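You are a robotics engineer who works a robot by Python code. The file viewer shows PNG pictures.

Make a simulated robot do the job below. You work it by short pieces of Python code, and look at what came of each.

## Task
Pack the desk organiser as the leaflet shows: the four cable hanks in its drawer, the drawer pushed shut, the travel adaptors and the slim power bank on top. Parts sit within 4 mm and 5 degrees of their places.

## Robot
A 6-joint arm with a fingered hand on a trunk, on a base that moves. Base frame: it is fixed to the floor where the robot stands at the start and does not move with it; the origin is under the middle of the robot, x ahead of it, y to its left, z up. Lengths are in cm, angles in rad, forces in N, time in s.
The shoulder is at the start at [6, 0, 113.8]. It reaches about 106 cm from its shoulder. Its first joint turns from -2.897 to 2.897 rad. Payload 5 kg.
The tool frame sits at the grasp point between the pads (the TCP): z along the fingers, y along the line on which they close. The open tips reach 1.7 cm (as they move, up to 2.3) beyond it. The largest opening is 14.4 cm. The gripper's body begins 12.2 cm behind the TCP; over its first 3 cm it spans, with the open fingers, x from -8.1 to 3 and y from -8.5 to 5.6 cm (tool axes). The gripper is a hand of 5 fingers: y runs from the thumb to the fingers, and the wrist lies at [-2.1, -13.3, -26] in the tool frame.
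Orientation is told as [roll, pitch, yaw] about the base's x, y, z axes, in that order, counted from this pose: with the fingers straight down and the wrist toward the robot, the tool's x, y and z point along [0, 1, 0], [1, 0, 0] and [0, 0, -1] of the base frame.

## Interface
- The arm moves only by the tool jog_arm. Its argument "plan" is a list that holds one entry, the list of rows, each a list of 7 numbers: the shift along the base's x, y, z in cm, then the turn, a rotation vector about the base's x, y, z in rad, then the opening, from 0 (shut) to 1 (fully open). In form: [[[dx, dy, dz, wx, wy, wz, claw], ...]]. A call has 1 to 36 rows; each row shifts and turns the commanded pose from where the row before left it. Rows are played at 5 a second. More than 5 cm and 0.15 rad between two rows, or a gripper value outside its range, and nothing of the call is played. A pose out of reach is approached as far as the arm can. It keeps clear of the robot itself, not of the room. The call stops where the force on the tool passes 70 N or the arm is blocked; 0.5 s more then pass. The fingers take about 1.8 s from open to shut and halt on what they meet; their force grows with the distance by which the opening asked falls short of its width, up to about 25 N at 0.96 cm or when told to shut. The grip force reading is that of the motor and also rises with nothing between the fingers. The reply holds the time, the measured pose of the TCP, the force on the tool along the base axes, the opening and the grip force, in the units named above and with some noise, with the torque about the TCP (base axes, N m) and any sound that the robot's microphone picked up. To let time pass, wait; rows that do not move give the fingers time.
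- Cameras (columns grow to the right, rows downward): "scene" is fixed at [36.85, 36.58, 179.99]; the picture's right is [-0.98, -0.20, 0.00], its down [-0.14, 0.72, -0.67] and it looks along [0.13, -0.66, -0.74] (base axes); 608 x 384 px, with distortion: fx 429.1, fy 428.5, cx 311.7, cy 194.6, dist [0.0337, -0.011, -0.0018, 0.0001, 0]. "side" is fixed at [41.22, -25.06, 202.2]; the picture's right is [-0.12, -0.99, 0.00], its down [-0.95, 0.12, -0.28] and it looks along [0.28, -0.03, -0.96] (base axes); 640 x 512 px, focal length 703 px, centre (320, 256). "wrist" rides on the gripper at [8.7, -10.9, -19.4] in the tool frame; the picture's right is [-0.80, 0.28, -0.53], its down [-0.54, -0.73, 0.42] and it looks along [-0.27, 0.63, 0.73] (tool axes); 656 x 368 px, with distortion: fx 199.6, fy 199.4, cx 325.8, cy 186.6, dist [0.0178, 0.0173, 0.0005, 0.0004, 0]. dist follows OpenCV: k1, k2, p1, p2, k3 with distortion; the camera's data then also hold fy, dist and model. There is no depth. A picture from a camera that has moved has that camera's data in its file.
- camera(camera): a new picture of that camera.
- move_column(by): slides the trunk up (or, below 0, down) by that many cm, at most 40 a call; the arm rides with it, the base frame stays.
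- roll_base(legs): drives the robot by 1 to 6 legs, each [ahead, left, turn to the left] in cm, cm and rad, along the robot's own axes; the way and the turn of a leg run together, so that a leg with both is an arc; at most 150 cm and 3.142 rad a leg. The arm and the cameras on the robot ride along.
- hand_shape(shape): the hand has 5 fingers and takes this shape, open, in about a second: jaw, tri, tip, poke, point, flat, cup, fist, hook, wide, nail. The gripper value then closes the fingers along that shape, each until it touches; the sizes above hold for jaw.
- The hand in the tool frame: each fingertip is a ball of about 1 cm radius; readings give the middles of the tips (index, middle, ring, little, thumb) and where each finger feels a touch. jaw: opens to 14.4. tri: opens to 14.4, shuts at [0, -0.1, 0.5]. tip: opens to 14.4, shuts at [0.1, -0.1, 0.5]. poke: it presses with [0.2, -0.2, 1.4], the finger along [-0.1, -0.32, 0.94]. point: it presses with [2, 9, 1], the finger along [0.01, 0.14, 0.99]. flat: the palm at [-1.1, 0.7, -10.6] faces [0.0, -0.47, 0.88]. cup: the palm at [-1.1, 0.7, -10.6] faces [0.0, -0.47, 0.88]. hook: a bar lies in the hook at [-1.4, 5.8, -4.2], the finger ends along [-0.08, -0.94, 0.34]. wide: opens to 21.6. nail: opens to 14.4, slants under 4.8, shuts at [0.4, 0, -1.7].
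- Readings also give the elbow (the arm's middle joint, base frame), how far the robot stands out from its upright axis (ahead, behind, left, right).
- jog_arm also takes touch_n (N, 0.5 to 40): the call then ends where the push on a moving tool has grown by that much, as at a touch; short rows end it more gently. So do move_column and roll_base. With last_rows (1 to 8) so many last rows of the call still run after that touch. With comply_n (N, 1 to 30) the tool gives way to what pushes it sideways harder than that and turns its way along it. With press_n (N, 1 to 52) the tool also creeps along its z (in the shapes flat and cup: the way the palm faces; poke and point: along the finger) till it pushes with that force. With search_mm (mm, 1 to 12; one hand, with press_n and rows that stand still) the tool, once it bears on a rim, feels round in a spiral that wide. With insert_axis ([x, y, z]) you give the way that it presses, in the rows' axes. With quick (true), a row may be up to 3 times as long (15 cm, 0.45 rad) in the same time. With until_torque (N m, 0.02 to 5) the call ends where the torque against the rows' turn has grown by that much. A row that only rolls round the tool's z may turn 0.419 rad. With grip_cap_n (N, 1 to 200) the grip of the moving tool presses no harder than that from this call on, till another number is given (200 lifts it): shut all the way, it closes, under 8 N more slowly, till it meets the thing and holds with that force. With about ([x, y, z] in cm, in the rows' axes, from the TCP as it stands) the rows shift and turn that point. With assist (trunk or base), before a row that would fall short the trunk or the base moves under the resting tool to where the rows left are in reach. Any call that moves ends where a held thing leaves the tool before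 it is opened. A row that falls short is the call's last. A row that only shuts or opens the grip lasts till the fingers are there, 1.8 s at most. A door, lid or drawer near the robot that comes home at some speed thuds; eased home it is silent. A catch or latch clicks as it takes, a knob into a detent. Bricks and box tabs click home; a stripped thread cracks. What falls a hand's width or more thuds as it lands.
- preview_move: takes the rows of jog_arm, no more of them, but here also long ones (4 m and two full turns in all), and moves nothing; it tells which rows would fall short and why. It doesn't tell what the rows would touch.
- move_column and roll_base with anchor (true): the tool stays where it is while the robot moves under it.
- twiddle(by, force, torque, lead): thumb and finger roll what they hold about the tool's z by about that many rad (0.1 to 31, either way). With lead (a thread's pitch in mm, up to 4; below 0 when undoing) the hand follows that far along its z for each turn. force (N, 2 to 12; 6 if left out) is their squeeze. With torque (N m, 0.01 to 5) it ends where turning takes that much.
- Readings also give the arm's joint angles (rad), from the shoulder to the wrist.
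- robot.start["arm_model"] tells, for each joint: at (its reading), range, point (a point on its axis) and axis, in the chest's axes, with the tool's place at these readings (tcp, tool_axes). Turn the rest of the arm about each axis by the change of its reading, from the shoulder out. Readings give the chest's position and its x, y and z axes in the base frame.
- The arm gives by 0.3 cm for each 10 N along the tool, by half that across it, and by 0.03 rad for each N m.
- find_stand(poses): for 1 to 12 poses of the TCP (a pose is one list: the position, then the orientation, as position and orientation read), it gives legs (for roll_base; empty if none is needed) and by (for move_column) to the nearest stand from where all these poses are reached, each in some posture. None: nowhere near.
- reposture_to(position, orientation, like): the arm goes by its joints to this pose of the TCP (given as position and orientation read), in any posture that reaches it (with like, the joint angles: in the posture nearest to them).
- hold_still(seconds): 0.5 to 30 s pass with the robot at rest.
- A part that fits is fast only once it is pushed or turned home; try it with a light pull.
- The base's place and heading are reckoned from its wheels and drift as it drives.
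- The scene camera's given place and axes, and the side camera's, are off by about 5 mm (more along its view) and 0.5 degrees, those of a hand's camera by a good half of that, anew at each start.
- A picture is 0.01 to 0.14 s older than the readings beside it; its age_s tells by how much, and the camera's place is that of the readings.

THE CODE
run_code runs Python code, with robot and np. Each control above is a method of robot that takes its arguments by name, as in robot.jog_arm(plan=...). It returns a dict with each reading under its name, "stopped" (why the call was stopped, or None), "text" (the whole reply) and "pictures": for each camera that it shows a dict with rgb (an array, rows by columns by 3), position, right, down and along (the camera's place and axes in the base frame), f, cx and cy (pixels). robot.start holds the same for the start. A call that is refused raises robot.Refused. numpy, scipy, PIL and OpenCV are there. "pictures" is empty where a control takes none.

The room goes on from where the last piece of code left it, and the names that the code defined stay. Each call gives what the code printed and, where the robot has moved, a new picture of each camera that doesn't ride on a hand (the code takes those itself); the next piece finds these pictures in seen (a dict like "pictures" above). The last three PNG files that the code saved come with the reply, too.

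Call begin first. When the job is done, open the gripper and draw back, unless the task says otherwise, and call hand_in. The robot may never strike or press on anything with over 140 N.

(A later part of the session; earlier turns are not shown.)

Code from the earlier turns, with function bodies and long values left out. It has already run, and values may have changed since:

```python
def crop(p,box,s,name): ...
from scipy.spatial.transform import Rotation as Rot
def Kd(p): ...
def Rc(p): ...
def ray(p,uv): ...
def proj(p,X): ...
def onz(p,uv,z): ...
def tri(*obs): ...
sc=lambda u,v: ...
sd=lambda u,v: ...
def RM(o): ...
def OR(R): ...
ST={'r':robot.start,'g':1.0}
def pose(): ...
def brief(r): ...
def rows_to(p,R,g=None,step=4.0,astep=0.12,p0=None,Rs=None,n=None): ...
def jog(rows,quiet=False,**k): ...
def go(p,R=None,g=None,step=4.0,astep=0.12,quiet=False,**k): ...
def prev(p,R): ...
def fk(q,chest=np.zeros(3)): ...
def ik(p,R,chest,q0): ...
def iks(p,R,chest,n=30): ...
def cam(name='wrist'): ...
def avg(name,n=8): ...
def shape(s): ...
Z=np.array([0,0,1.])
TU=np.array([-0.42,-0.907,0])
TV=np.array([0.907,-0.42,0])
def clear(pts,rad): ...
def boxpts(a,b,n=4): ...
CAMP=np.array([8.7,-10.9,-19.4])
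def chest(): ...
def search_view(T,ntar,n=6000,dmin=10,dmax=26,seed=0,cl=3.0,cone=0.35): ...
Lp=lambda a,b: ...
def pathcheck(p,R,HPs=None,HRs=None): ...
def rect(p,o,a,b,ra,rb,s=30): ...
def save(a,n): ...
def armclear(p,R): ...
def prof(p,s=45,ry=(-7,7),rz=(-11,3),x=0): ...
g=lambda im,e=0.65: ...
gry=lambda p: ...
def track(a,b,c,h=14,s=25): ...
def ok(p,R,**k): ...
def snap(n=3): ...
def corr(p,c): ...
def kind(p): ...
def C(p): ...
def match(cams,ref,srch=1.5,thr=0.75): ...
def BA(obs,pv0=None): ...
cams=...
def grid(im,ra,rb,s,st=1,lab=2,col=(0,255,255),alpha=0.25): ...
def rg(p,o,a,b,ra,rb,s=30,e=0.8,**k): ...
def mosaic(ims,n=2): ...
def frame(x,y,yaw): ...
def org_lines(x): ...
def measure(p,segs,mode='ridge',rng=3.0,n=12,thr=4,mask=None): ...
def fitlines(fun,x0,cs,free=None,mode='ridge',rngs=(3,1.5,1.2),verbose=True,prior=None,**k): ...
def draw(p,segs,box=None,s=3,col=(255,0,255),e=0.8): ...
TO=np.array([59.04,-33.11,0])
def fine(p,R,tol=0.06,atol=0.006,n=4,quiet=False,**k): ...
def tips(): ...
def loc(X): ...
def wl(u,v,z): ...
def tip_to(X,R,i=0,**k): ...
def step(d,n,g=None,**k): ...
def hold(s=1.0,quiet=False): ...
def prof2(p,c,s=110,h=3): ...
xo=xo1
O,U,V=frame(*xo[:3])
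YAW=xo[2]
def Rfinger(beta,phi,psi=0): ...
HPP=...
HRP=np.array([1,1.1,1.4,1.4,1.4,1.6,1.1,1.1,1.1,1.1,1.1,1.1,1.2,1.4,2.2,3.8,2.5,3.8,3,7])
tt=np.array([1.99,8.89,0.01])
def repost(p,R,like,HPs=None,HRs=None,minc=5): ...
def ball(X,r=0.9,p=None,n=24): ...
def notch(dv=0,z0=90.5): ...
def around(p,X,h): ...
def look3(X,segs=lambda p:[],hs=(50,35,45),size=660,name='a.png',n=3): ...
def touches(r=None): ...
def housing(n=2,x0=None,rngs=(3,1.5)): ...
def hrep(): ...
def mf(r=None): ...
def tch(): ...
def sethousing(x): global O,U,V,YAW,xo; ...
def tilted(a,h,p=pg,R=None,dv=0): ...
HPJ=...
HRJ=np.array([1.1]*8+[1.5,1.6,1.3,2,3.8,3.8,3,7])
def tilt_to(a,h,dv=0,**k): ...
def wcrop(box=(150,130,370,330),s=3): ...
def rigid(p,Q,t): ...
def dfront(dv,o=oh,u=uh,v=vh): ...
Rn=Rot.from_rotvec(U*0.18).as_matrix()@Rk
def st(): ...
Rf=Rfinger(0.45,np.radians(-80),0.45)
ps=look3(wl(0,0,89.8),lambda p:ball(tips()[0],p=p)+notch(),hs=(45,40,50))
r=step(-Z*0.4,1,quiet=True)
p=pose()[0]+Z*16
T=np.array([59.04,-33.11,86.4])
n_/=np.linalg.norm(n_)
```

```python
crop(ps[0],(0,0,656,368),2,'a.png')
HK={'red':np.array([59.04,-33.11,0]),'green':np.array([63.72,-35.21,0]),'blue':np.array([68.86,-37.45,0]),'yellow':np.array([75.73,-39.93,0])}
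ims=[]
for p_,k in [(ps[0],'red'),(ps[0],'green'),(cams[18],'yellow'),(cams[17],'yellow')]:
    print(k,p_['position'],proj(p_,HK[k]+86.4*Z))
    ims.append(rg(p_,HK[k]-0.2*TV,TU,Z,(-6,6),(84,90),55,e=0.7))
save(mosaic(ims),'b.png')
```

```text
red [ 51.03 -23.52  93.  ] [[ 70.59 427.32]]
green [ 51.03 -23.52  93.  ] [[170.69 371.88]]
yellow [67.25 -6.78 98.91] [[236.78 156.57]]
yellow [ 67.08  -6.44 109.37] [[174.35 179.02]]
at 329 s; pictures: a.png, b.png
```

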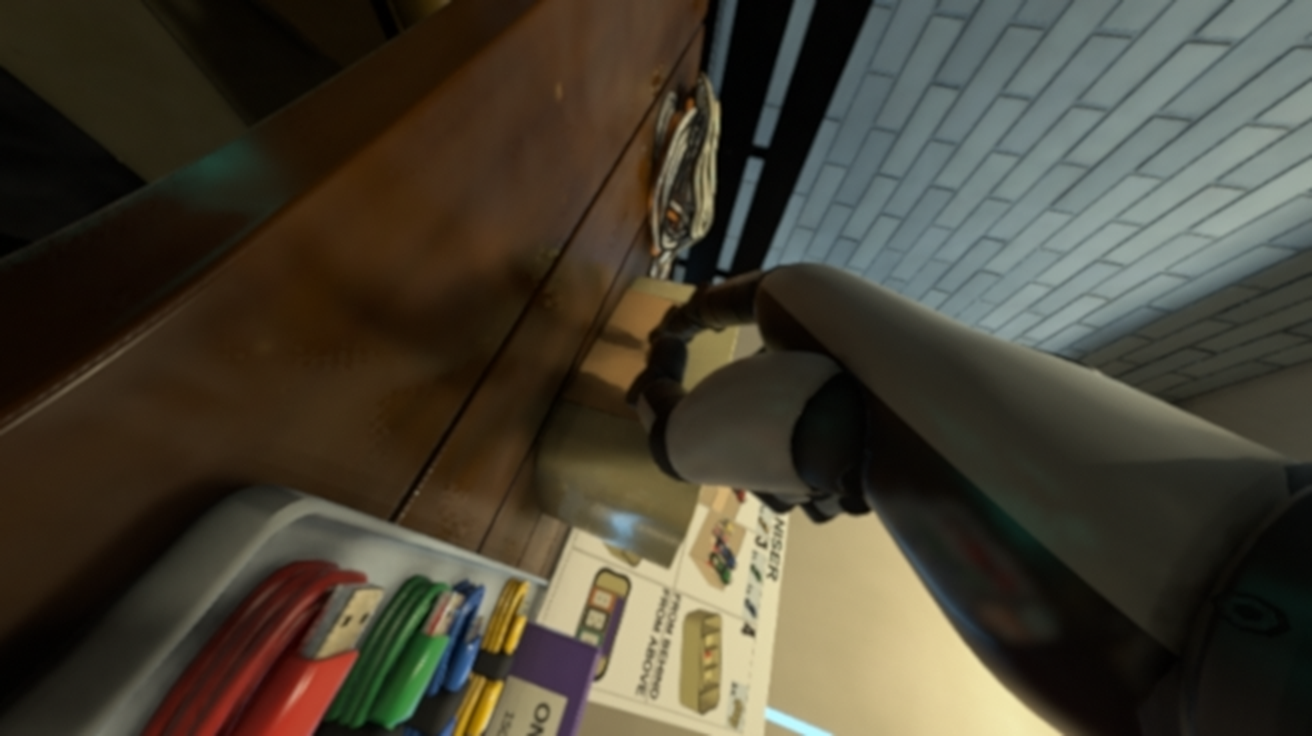

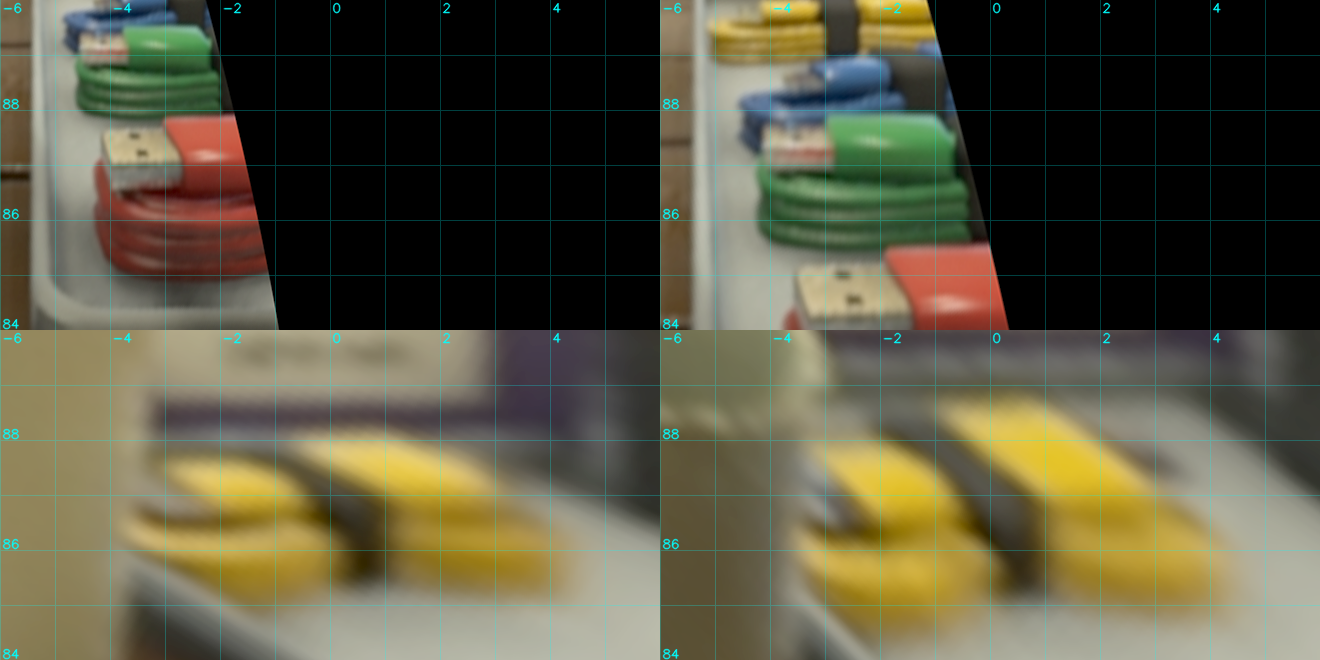

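```python
x,d=housing(3); sethousing(x); Rk=RM([0,0,YAW])
repost(wl(0,-3,114),Rk,[0.24,0.2,0,1.8,-0.5,0.7,0.4])
shape('jaw'); hold(1.0,True)
pg=wl(-0.8,5.47,92.4); piv=wl(0,0.3,85.2)
p=pg+Z*9; assert ok(p,Rk); go(p,Rk,step=2.5,g=0.95,quiet=True); fine(p,Rk,tol=0.15,quiet=True)
r=go(pg,Rk,step=1.0,touch_n=6,quiet=True); fine(pg,Rk,tol=0.12); print(tch())
r=jog([[0,0,0,0,0,0,0.84]],grip_cap_n=9,quiet=True); r=jog([[0,0,0,0,0,0,0.6]]*3,quiet=True); r=hold(1.0); print(tch())
pg0,Rg0=pose()
for a in [0,0.3,0.6]: tilt_to(a,0.7)
def rolled(a,rho,h=0.7):
    p,R=tilted(a,0,pg0,Rg0); Q=Rot.from_rotvec(V*rho).as_matrix()
    return piv+Q@(p-piv)+Z*(h+10.0*abs(np.sin(rho))),Q@R
for rho in [0.3,-0.3]:
    q,e=ik(*rolled(0.6,rho),chest(),ST['r']['joint angles']); print(rho,q,e,clear(HPJ@rolled(0.6,rho)[1].T+rolled(0.6,rho)[0],HRJ))
save(wcrop((215,220,355,330),4.7),'a.png')
```

```text
joint path clearance 11.4 [ 0.16  0.11  0.    1.76 -0.66  0.85  0.52]
pos [ 77.72 -17.18 113.96] ori [-0.001, -0.002, -0.654] F [-0.3, 0.4, 0.3] T [0.01, -0.01, -0.02] w 13.65 gf 0.0 stop None
[0.166, 0.112, 0.0, 1.763, -0.667, 0.848, 0.52]
pos [ 84.75 -21.64  92.51] ori [-0.001, -0.001, -0.658] F [0.5, -0.7, 0.1] T [0.0, 0.02, -0.01] w 13.27 gf 0.1 stop None
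   err [-0.07  0.08  0.11] [-0.001, -0.0, -0.001] it 3
None
pos [ 84.75 -21.65  92.49] ori [-0.004, -0.002, -0.657] F [0.1, -1.4, 0.2] T [-0.07, 0.11, 0.02] w 10.2 gf 8.9 stop None
touch: [[0.76, 5.41, 0.48], [-1.63, 5.29, 0.55], [-3.9, 5.29, -0.02], [-6.1, 5.48, -2.55], [0.0, -5.31, 0.35]]
tilt 0.0 edge [-0.04  0.34 85.9 ] F [ 0.11 -0.21 -1.46] gf 9.0 None []
tilt 0.296 edge [ 0.06  0.41 85.78] F [-0.02  0.36 -2.03] gf 8.9 None []
tilt 0.596 edge [-0.04  0.12 86.09] F [ 0.19  0.08 -1.92] gf 8.9 None []
0.3 [ 0.17  0.35  0.    2.32 -2.86  0.98  2.94] 0.46453811877038853 [ 5.03 16.7   6.75 19.38 11.33 13.86  7.17]
-0.3 [-0.08  0.48  0.    2.09 -2.35  1.09  2.  ] 8.955835180302753e-11 [ 4.97 14.77  6.27 28.87 19.3  18.59  4.89]
at 357 s; pictures: scene, side, a.png
```

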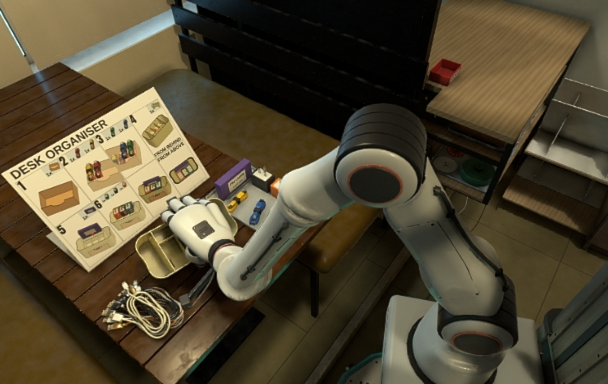

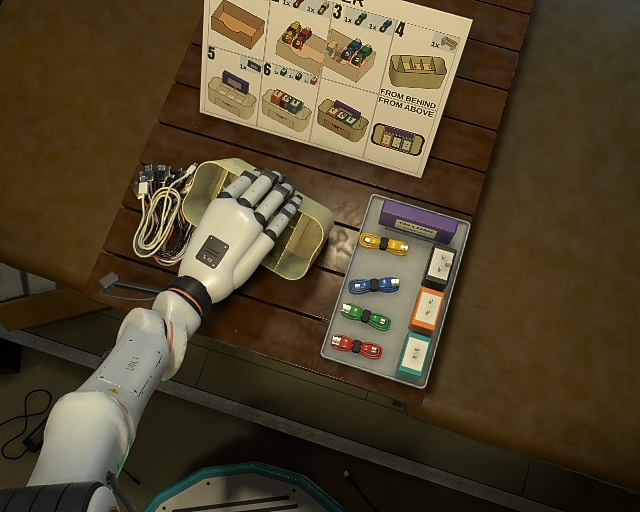

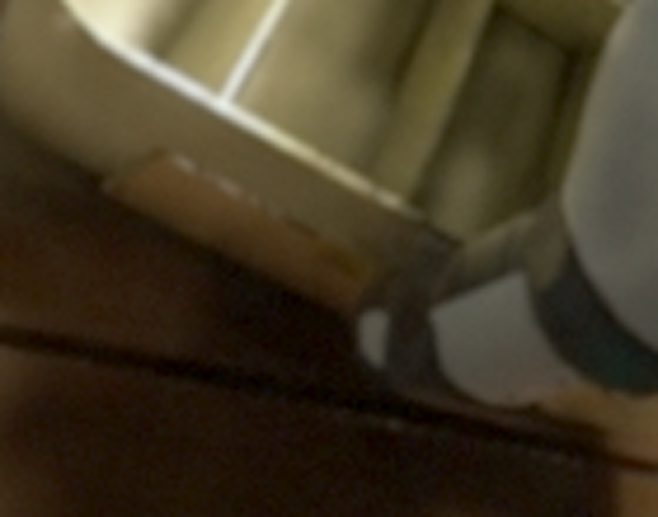

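```python
ims=[]
def roll_to(a,rho,du=0):
    p,R=rolled(a,rho); p=p+U*du
    if not ok(p,R,step=0.8,astep=0.04): return
    r=go(p,R,step=0.8,astep=0.04,quiet=True); hold(1.0,True); print(rho,mf(),r['stopped'],[l for l in touches(r) if 'touch' not in l]); ims.append(wcrop((215,220,355,330),4.7))
roll_to(0.62,-0.3,1.5)
roll_to(0.62,0)
roll_to(0.58,0.25)
roll_to(0.58,0)
save(mosaic(ims),'a.png')
```

```text
-0.3 [ 0.34  0.01 -1.7 ] None []
0 [-0.04  0.01 -1.62] None []
0.25 [-0.07  0.14 -1.83] None []
0 [ 0.08  0.26 -1.68] None []
at 368 s; pictures: scene, side, a.png
```

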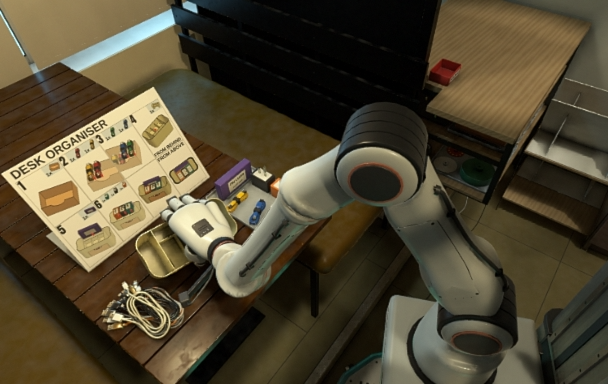

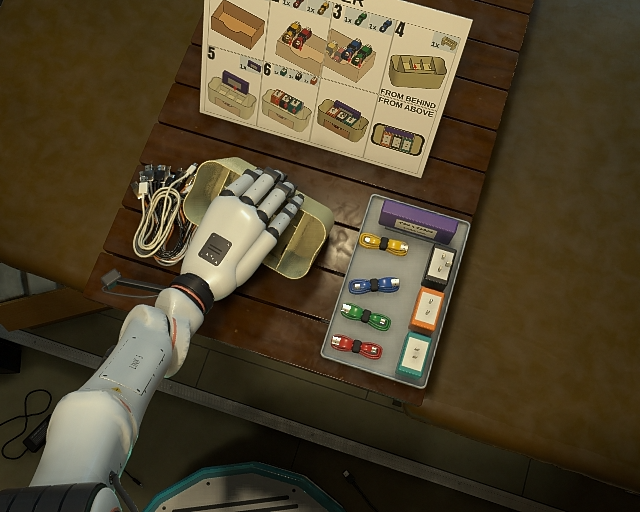

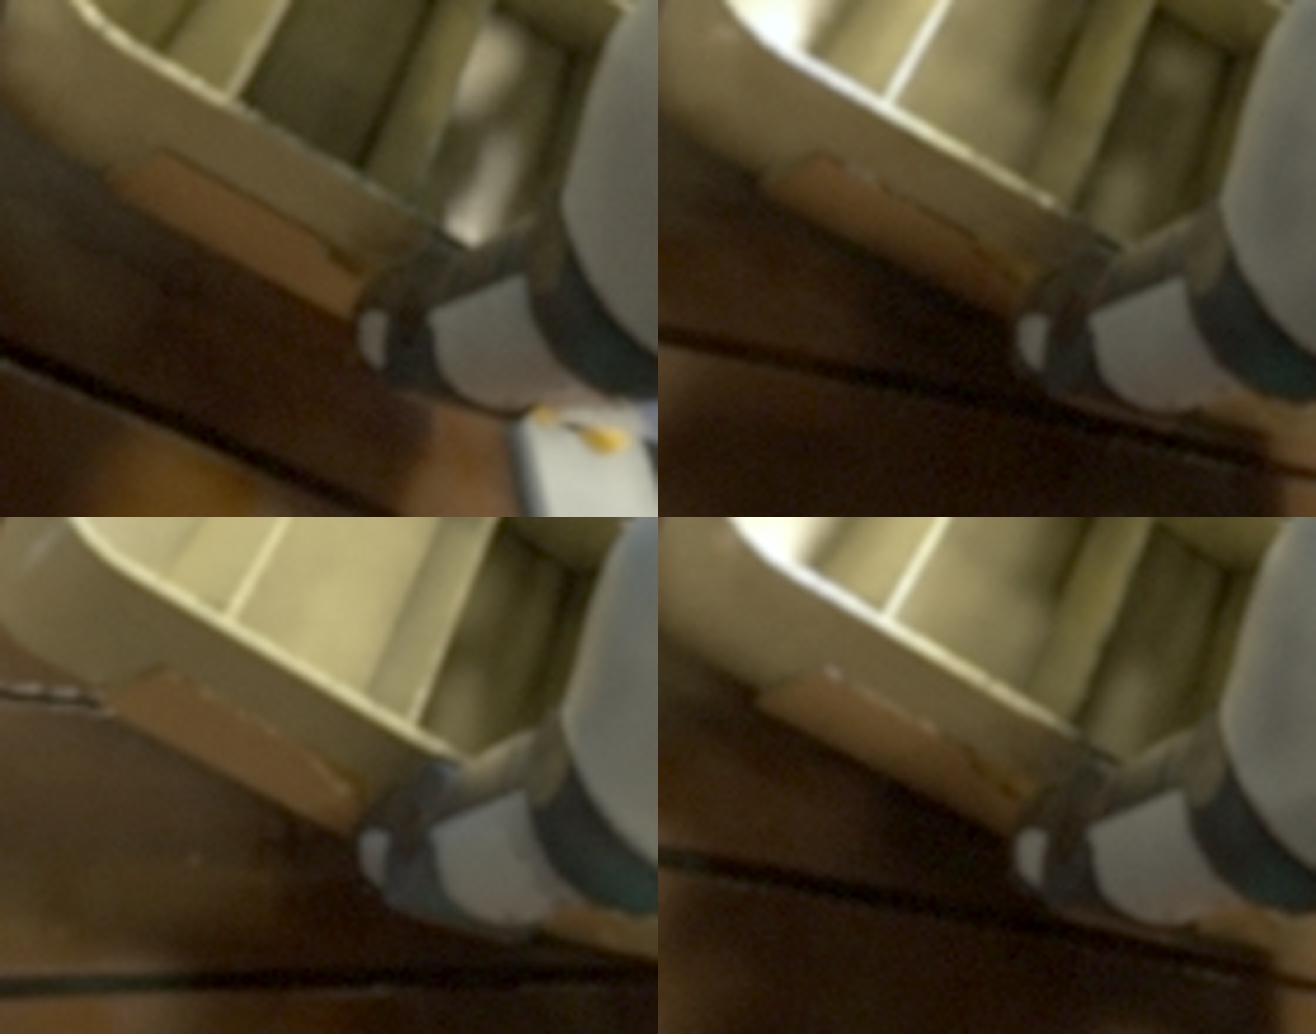

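```python
for a in [0.3,0.0]: tilt_to(a,0.8)
r=step(-Z*1.1,11,touch_n=2.5); hold(0.7,True); print(mf(),pose()[0]-pg0)
for i in range(4):
    if mf()[2]>-0.3: break
    step(-Z*0.1,1,quiet=True); hold(0.6,True); print(mf(),pose()[0][2])
for g_ in [0.74,0.78,0.85,0.97]: jog([[0,0,0,0,0,0,g_]],quiet=True)
hold(0.6,True); print(tch())
step(Z*12,6,quiet=True)
go(wl(12,-18,106),Rk,step=3)
x,d=housing(5,rngs=(4,2,1.5)); print(loc([x[0],x[1],0])); sethousing(x); print(xo[:3])
shape('tri')
for g_ in [0.4,0.3,0.2,0.12]:
    r=jog([[0,0,0,0,0,0,g_]]*2,quiet=True); print(g_,r['width'],r['fingertips'])
```

```text
tilt 0.303 edge [ 0.1   0.41 86.03] F [ 0.14  0.32 -1.66] gf 9.1 None []
tilt -0.003 edge [-0.06  0.3  86.05] F [-0.01  0.23 -2.  ] gf 9.2 None []
pos [ 84.62 -21.66  92.52] ori [-0.01, -0.001, -0.658] F [-0.4, 0.7, -1.0] T [-0.04, -0.02, -0.02] w 10.33 gf 8.9 stop stopped in row 11: the force on the tool changed by as much as was asked; the commanded pose now lies on the row's line, as far along as the tool got
[-0.13  0.4  -0.43] [-0.2  -0.05  0.02]
[-0.73 -0.76  1.59] 92.49
None
pos [ 58.44 -17.33 105.99] ori [0.004, -0.002, -0.656] F [-0.4, -0.4, -0.7] T [-0.04, -0.01, -0.01] w 13.6 gf 0.0 stop None
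[ 0.01 -0.33  0.  ]
[ 79.73 -18.82  -0.68]
0.4 5.7 [[1.25, 3.94, 0.63], [-1.17, 3.99, 0.45], [-3.59, -0.97, -7.82], [-5.18, -1.18, -8.68], [0.04, -4.06, 0.46]]
0.3 4.37 [[1.16, 3.13, 0.52], [-1.27, 3.21, 0.65], [-3.5, -1.01, -7.91], [-5.16, -1.12, -8.79], [0.0, -3.18, 0.46]]
0.2 2.76 [[1.14, 2.11, 0.47], [-1.26, 2.15, 0.54], [-3.51, -0.98, -8.18], [-5.08, -1.06, -9.07], [0.09, -2.02, 0.28]]
0.12 1.62 [[1.18, 1.96, 0.56], [-1.14, 1.78, 0.63], [-3.55, -1.04, -7.72], [-5.27, -1.1, -8.72], [0.0, -2.02, 0.41]]
at 396 s; pictures: scene, side
```

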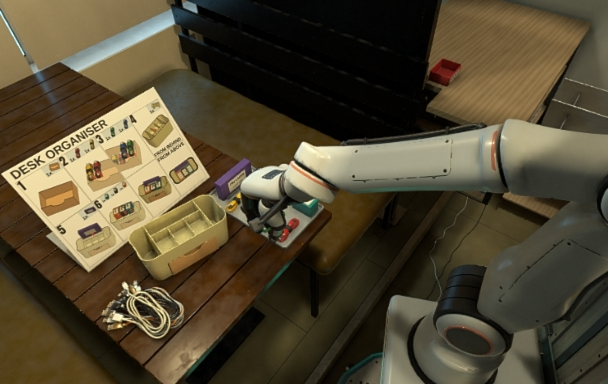

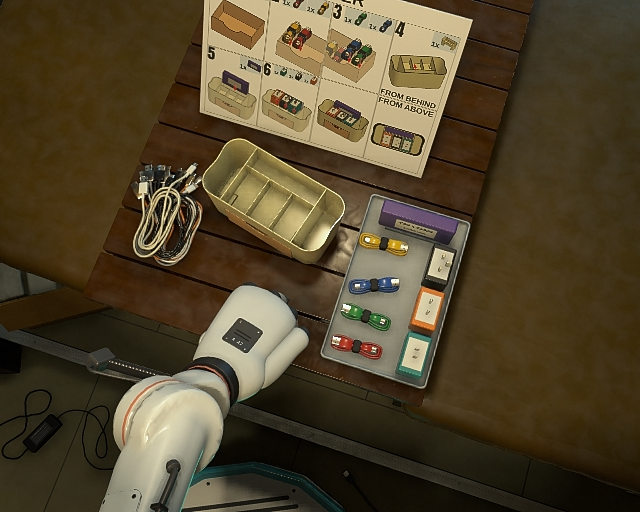

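```python
D3=C(avg('side',8))
HK={'red':[-0.3,-0.25,0.03],'green':[-0.3,4.9,-0.05],'blue':[-0.6,10.5,0.34],'yellow':[-1.15,17.85,0.05]}
ims=[]
for k,(a,b,t) in HK.items():
    c=TO+a*TU+b*TV; ax=TU*np.cos(t)+TV*np.sin(t); ay=np.cross(Z,ax)
    ims.append(rg(D3,c+86.0*Z,ax,ay,(-5.5,5.5),(-2.5,2.5),60,lab=1))
    ims.append(rg(cams[4],c+86.0*Z,ax,ay,(-5.5,5.5),(-2.5,2.5),60,lab=1))
save(mosaic(ims),'a.png')
```

```text
at 396 s; pictures: a.png
```

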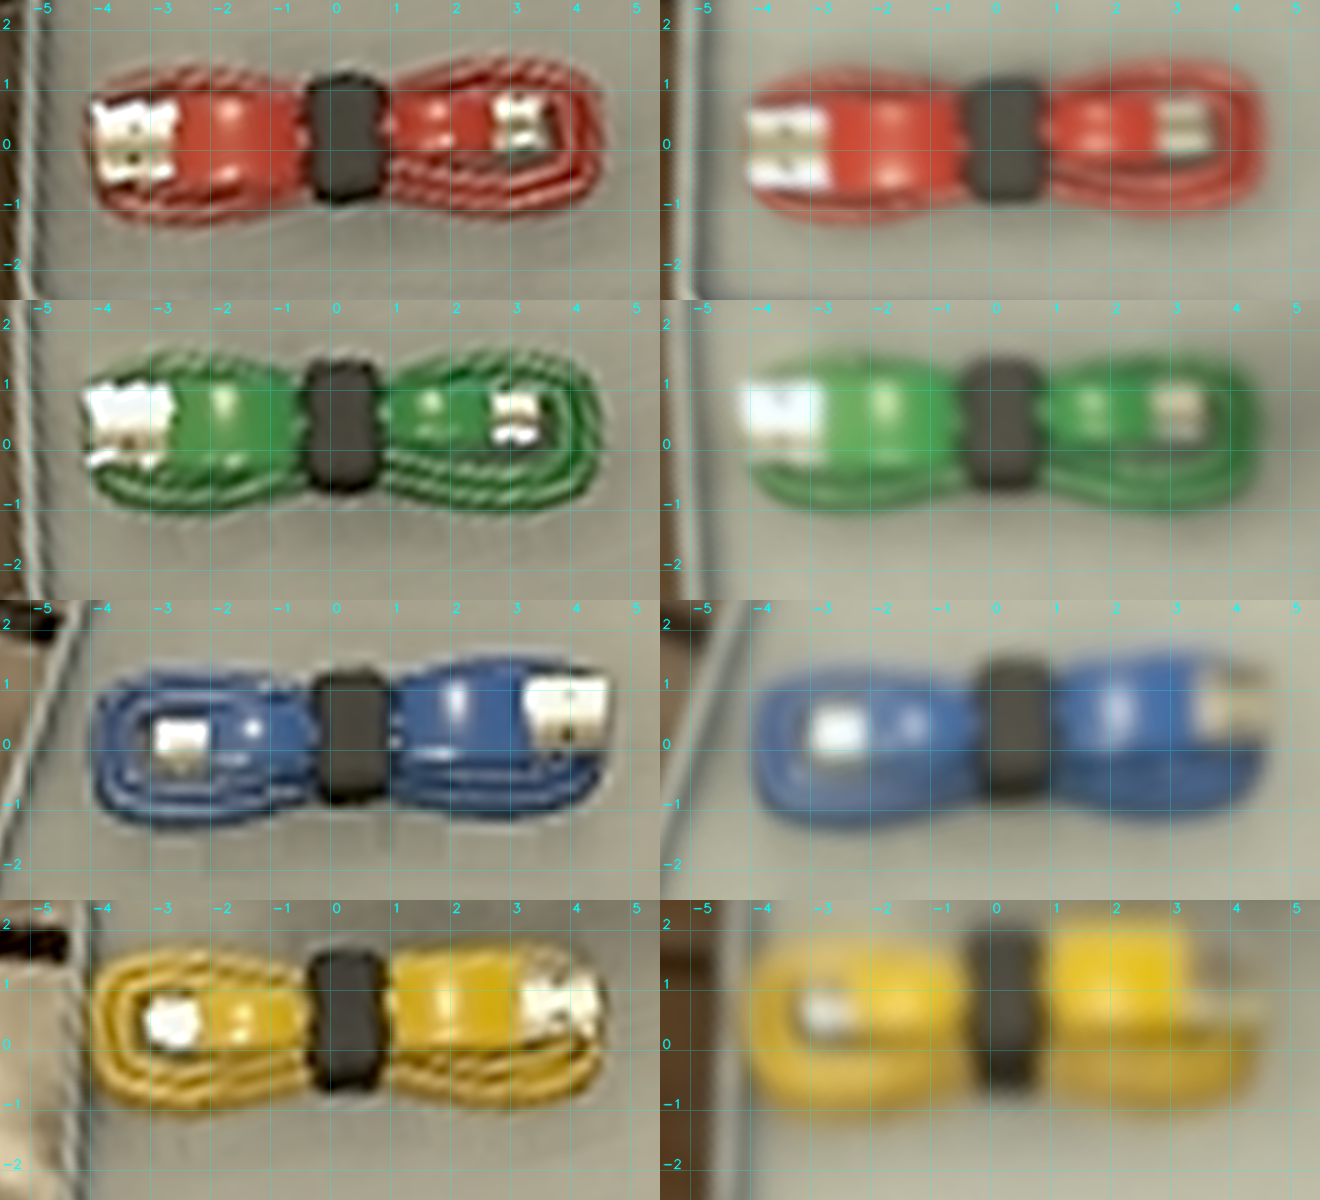

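```python
def hank_from(a,b,t,dx,dy,dt,flip):
    ax=TU*np.cos(t)+TV*np.sin(t); c=TO+a*TU+b*TV+dx*ax+dy*np.cross(Z,ax); t+=dt
    ax=(TU*np.cos(t)+TV*np.sin(t))*(-1 if flip else 1); return c,ax/np.linalg.norm(ax)   # ax points to the small-plug end
HP_={'red':hank_from(*HK['red'],.22,.13,.034,False),'green':hank_from(*HK['green'],.2,.32,.01,False),'blue':hank_from(*HK['blue'],.28,.08,.037,True),'yellow':hank_from(*HK['yellow'],.22,.33,.02,True)}
def Rx_(ax): return np.array([ax,np.cross(-Z,ax),-Z]).T
OUT=[(4.25,0),(4.2,0.45),(3.9,0.92),(3.3,1.18),(2.6,1.25),(1.7,1.15),(0.65,0.9),(0.62,1.03)]
def hank_segs(c,ax,up=Z,z=0.5):
    ay=np.cross(up,ax); o=OUT+[(-x,y) for x,y in OUT[::-1]]; o=o+[(x,-y) for x,y in o[::-1]]
    P_=[c+x*ax+y*ay+z*up for x,y in o]; return list(zip(P_[:-1],P_[1:]))
c,ax=HP_['blue']; Rb=Rx_(ax); print(OR(Rb))
pb=c-2.0*ax+87.1*Z
HPT=np.array([[1.2,3.2,0.5],[-1.2,3.2,0.5],[0,-3.2,.4],[1.2,4.4,-4.4],[-1.2,4.4,-4.4],[0,-4.6,-2.4],[0,-5.8,-7],[-3.5,0.8,-5.5],[-3.5,4.5,-5.5],[-5.5,0.5,-6.8],[-5.8,3.5,-6.8],[1.2,4.3,-11],[-6.5,4,-11],[1,-3.5,-12],[-2,-4,-18],[-2,-7,-20],CAMP,[-2.1,-13.3,-26]]);HRT=np.array([.9,.9,1,1.1,1.1,1.2,1.4,1.1,1.1,1,1,1.5,1.6,2.2,3.8,3.8,3,7])
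print(clear(HPT@Rb.T+pb,HRT))
jog([[0,0,0,0,0,0,0.28]],quiet=True,grip_cap_n=12)
p=pb+Z*10; assert ok(p,Rb); go(p,Rb,step=3,astep=0.1); go(pb+Z*2.5,Rb,step=1.5,quiet=True); fine(pb+Z*2.5,Rb,tol=0.12)
ps=look3(pb,lambda p:hank_segs(c+85.55*Z,ax),hs=(60,40,50))
```

```text
[ 0.    0.   -0.06]
[ 6.61 14.62  0.7   0.27  1.74 -2.3  28.07]
pos [ 68.95 -39.42  97.  ] ori [0.002, 0.002, -0.058] F [-0.9, 0.2, -0.2] T [-0.02, -0.01, 0.02] w 3.94 gf 0.1 stop None
pos [ 68.81 -39.37  89.86] ori [0.0, 0.002, -0.058] F [0.3, 0.4, -0.1] T [0.04, 0.0, 0.02] w 3.94 gf 0.0 stop None
   err [ 0.05 -0.11  0.26] [0.0, 0.002, -0.001] it 3
at 405 s; pictures: scene, side, a.png
```

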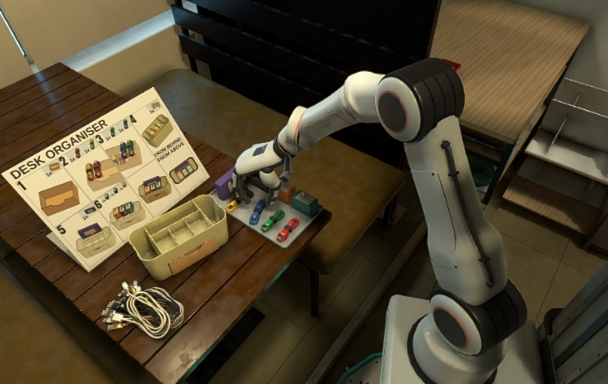

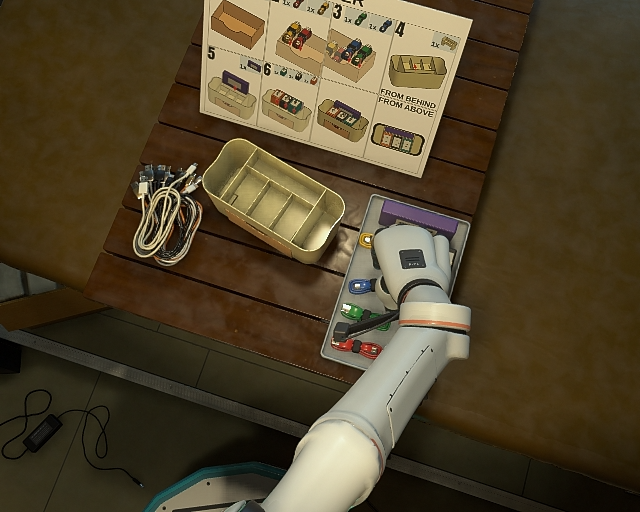

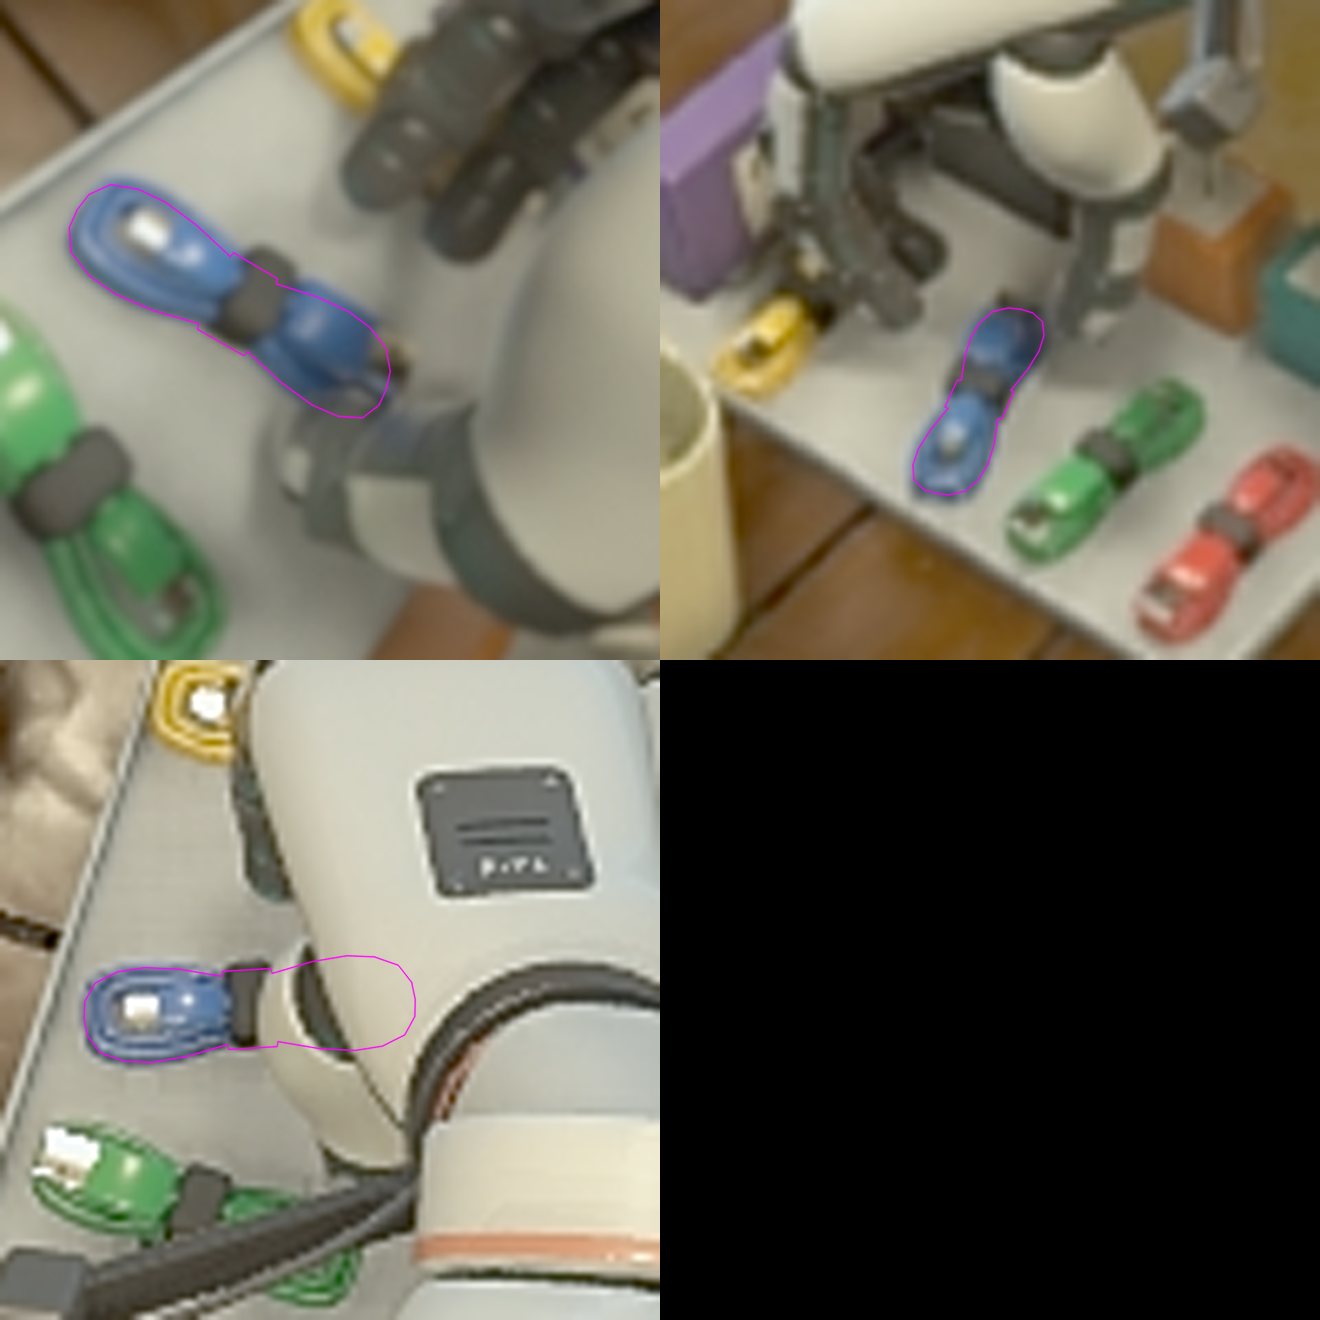

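```python
def fine(p,R,tol=0.1,atol=0.007,n=8,quiet=False,wt=(1,1,1),log=False,**k):
    p=np.array(p,float); c=np.zeros(3); B=[]
    for i in range(n+1):
        p0,Rs=pose(); e=p0-p; w=Rot.from_matrix(R@Rs.T).as_rotvec()
        if log: print('   ',e,c)
        if (np.linalg.norm(e*wt)<tol and np.linalg.norm(w)<atol) or i==n: break
        B.append(p0-c); d=p-np.mean(B[-4:],0)-c
        if np.linalg.norm(w)<atol*0.7: w=w*0
        if np.linalg.norm(d)<0.03: d=-e*0.4
        m=max(1,int(np.ceil(np.linalg.norm(d)/2)),int(np.ceil(np.linalg.norm(w)/0.1)))
        r=jog([[*(d/m),*(w/m),ST['g']]]*m,quiet=True,**k); c=c+d
        if r['stopped']: print(r['stopped']); break
    if not quiet: print('fine: err',pose()[0]-p,Rot.from_matrix(pose()[1]@R.T).as_rotvec().round(3).tolist(),'it',i)
go(pb+Z*0.6,Rb,step=0.7,quiet=True); fine(pb+Z*0.6,Rb,log=True)
for i in range(8):
    step(-Z*0.15,1,quiet=True); hold(0.5,True); print(tips()[[0,1,4],2],mf(),tch())
    if mf()[2]>1.0 or tch(): break
```

```text
[ 0.    0.11 -0.07] [0. 0. 0.]
    [-0.02 -0.04 -0.12] [-0.   -0.11  0.07]
    [-0.01 -0.07  0.  ] [ 0.   -0.09  0.13]
fine: err [-0.01 -0.07  0.  ] [0.0, 0.002, -0.001] it 2
[86.96 86.94 87.23] [ 0.01 -0.15  0.1 ] None
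[86.78 86.77 87.06] [ 0.06  0.1  -0.05] None
[86.61 86.6  86.89] [-0.09 -0.03 -0.03] None
[86.37 86.36 86.65] [ 0.32 -0.27  1.05] touch: [-, -, -, -, [0.46, -3.59, 1.79]]
at 411 s; pictures: scene, side
```

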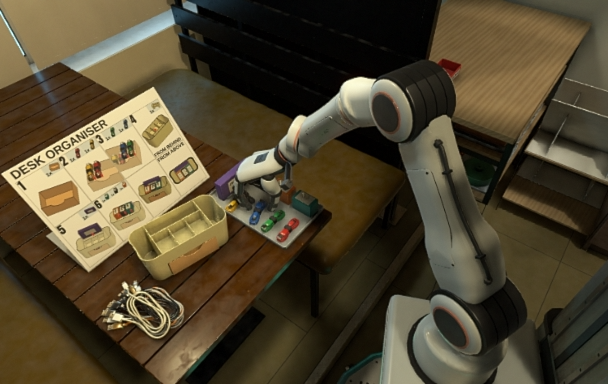

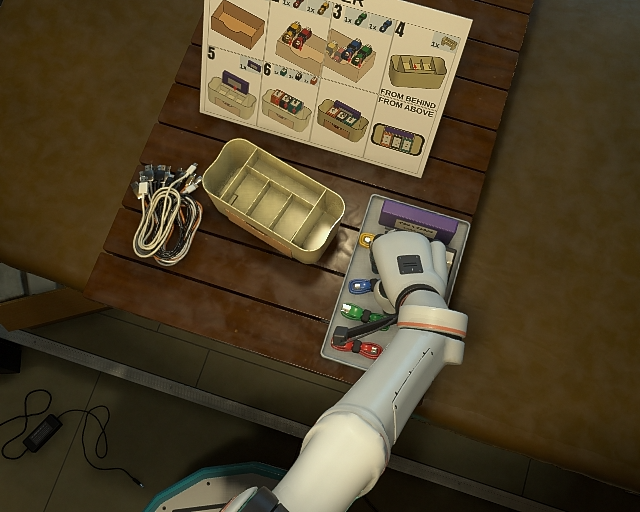

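```python
step(Z*0.12,1,quiet=True)
r=jog([[0,0,0,0,0,0,0.2]],grip_cap_n=7,quiet=True); r=jog([[0,0,0,0,0,0,0.05]]*3); hold(0.7); print(ST['r']['fingertips'],tch())
r=jog([[0,0,0,0,0,0,0.05]]*2,grip_cap_n=14); print(ST['r']['fingertips'],tch())
pgr,Rgr=pose()
step(Z*2.4,4); hold(0.7); print(ST['r']['fingertips'],tch(),mf())
pp,RR=pose(); hc=Rgr.T@(c+85.4*Z-pgr); hax=Rgr.T@ax; print(hc,hax)
ps=look3(pp,lambda p:hank_segs(pp+RR@hc,RR@hax),hs=(55,40,50))
```

```text
pos [ 68.87 -39.45  87.15] ori [0.0, 0.002, -0.058] F [0.6, 0.5, 0.4] T [-0.03, -0.03, 0.03] w 2.15 gf 7.2 stop None
pos [ 68.87 -39.45  87.15] ori [0.0, 0.002, -0.058] F [0.2, 0.3, 0.2] T [-0.01, 0.0, -0.02] w 2.13 gf 7.0 stop None
[[1.17, 2.0, 0.51], [-1.15, 2.14, 0.58], [-3.46, -0.73, -9.32], [-5.17, -0.84, -10.03], [-0.01, -2.2, 0.37]] touch: [[1.28, 1.17, 0.61], [-1.02, 1.35, 0.71], -, -, [-0.21, -1.32, 0.61]]
pos [ 68.87 -39.45  87.15] ori [0.0, 0.002, -0.058] F [0.7, 0.5, -1.0] T [-0.01, 0.02, 0.07] w 2.15 gf 15.1 stop None
[[1.18, 1.83, 0.49], [-1.24, 2.16, 0.48], [-3.58, -0.55, -9.19], [-5.29, -0.82, -10.01], [-0.04, -2.09, 0.45]] touch: [[1.32, 1.1, 0.46], [-1.17, 1.38, 0.63], -, -, [-0.22, -1.28, 0.65]]
pos [ 68.79 -39.23  89.67] ori [0.0, 0.0, -0.058] F [-0.2, 0.2, 0.0] T [0.02, 0.02, 0.01] w 2.14 gf 14.5 stop None
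pos [ 68.84 -39.27  89.63] ori [0.0, 0.002, -0.058] F [1.1, -0.3, 0.2] T [0.0, -0.01, 0.01] w 2.14 gf 14.3 stop None
[[1.18, 1.83, 0.49], [-1.24, 2.16, 0.48], [-3.58, -0.55, -9.19], [-5.22, -0.86, -9.94], [-0.04, -2.09, 0.45]] touch: [[1.3, 1.1, 0.44], [-1.15, 1.42, 0.66], -, -, [-0.26, -1.38, 0.66]] [-0.13 -0.04 -0.36]
[ 2.18 -0.12  1.75] [ 1. -0.  0.]
at 418 s; pictures: scene, side, a.png
```

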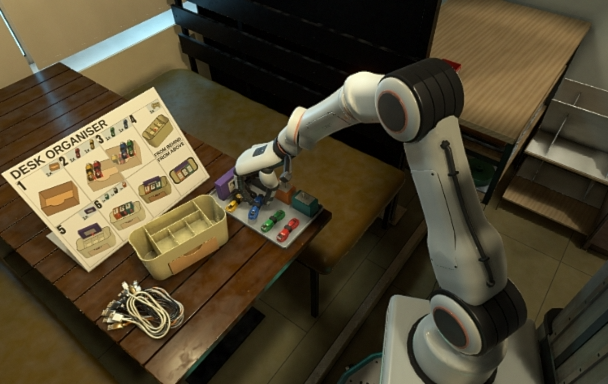

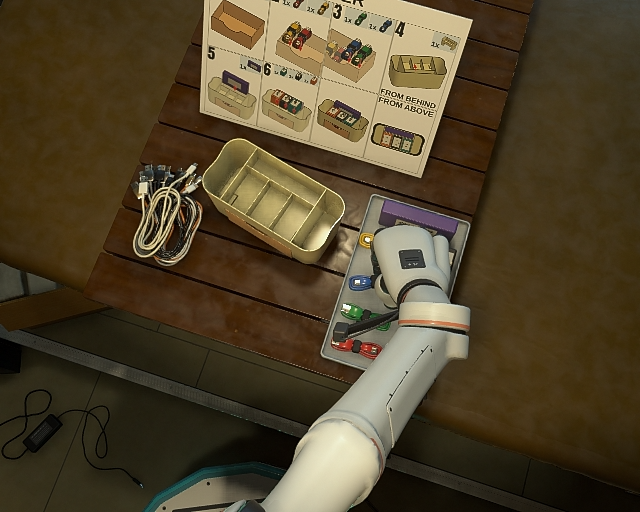

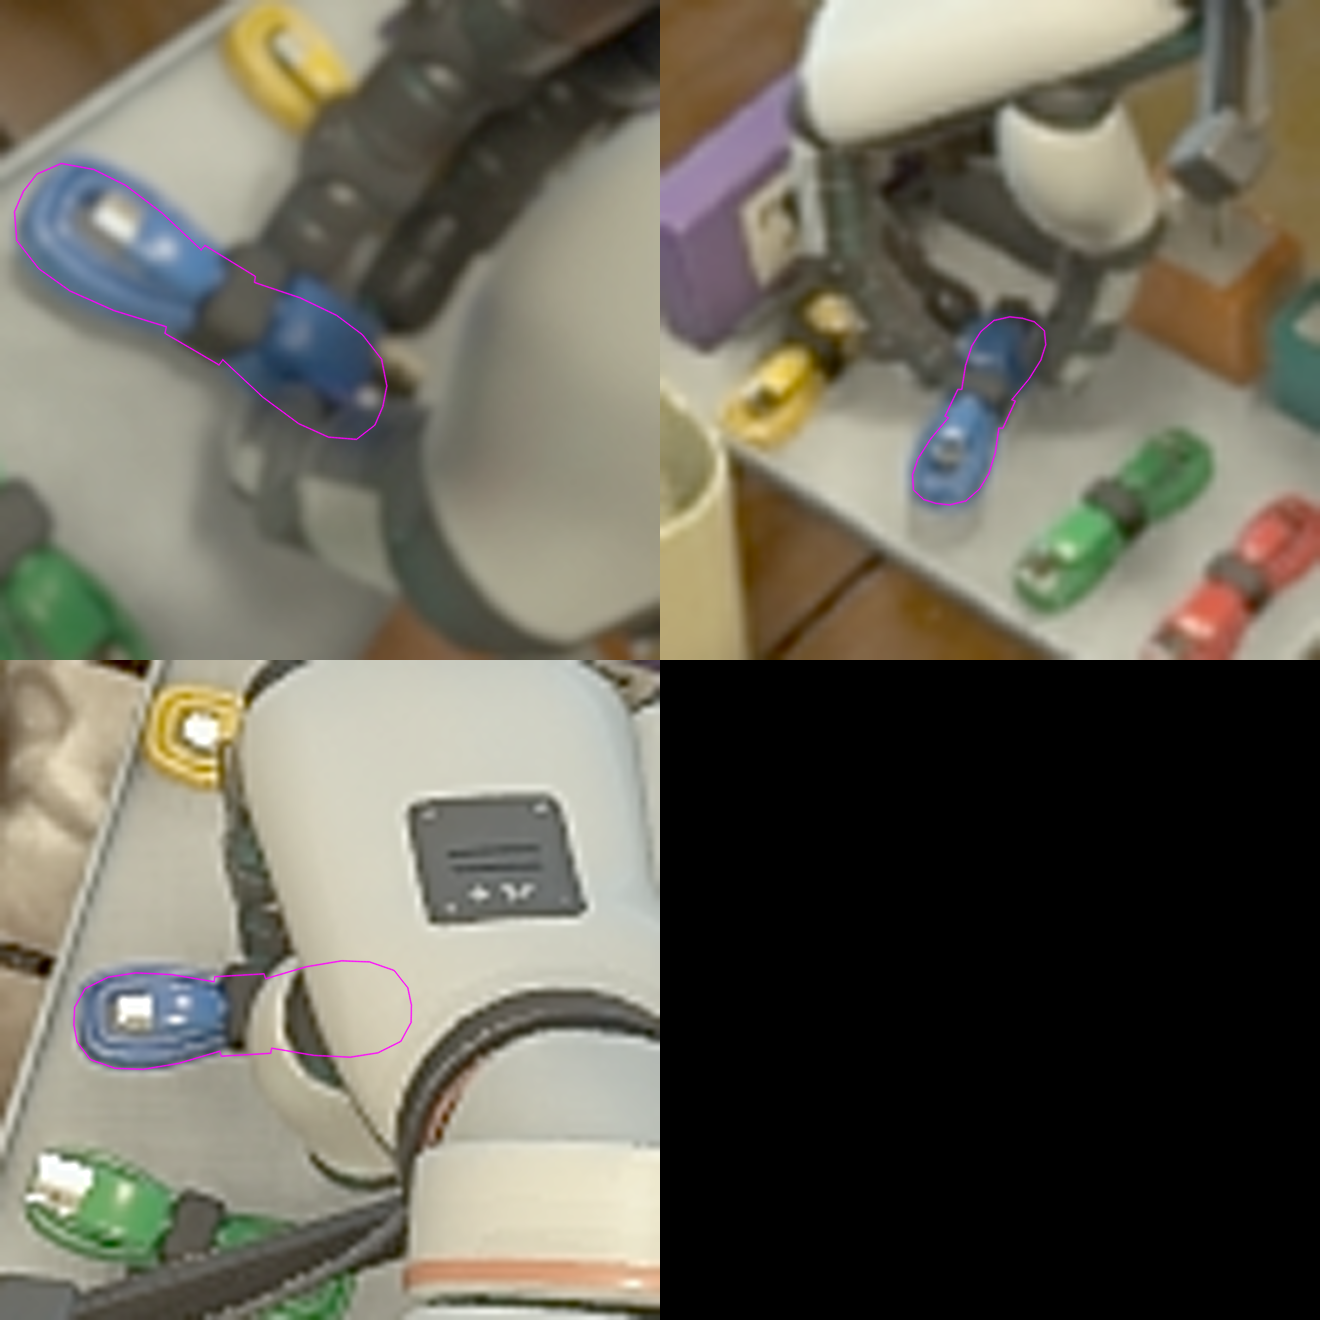

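```python
hc=np.array([2.18,-0.05,1.75]); TIPH=np.array([6.43,-0.05,1.75])  # bottom edge of the hank's tip, tool frame
def Rhook(b): return Rx_(V) if b==0 else Rot.from_rotvec(-U*b).as_matrix()@Rx_(V)
Rh=Rhook(0.33); print(Rh[:,0]@V,Rh[2,0],OR(Rh))
def htip():
    p,R=pose(); return loc(p+R@TIPH)
step(Z*11,4,quiet=True)
pa=wl(0,-6,98)-Rh@TIPH; print(pa,pathcheck(pa,Rh,HPT,HRT)); assert ok(pa,Rh)
r=go(pa,Rh,step=2.5,astep=0.1); print(r['joint angles'])
pi_=wl(0,1.3,88.6)-Rh@TIPH; print(clear(HPT@Rh.T+pi_,HRT),armclear(pi_,Rh))
p=wl(0,-1.2,89.55)-Rh@TIPH; assert ok(p,Rh); go(p-V*1.0,Rh,step=1.5,quiet=True); fine(p,Rh); print(htip())
pp,RR=pose()
ps=look3(wl(0,-1.5,90),lambda p:hank_segs(pp+RR@hc,RR@hax,-RR[:,2])+notch(),hs=(55,40,50))
```

```text
0.946042343528387 -0.3240430283948683 [-0.33  0.   -2.26]
[ 70.78 -11.58 101.74] [ 4.63 20.48 14.36  7.82  7.59 11.36 10.7 ]
pos [ 70.74 -11.68 101.67] ori [-0.342, -0.001, -2.254] F [-0.5, 0.3, -0.2] T [-0.02, 0.0, -0.02] w 2.0 gf 13.8 stop None
[0.042, 0.724, 0.0, 1.206, -1.21, 2.34, 1.248]
[ 0.94 12.92  5.58 24.16 16.84 13.17  4.  ] (np.float64(11.049032512374904), np.float64(4.415379361992562e-12))
fine: err [-0.07 -0.05  0.  ] [0.003, 0.0, 0.001] it 1
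[ 0.07 -1.23 89.54]
at 429 s; pictures: scene, side, a.png
```

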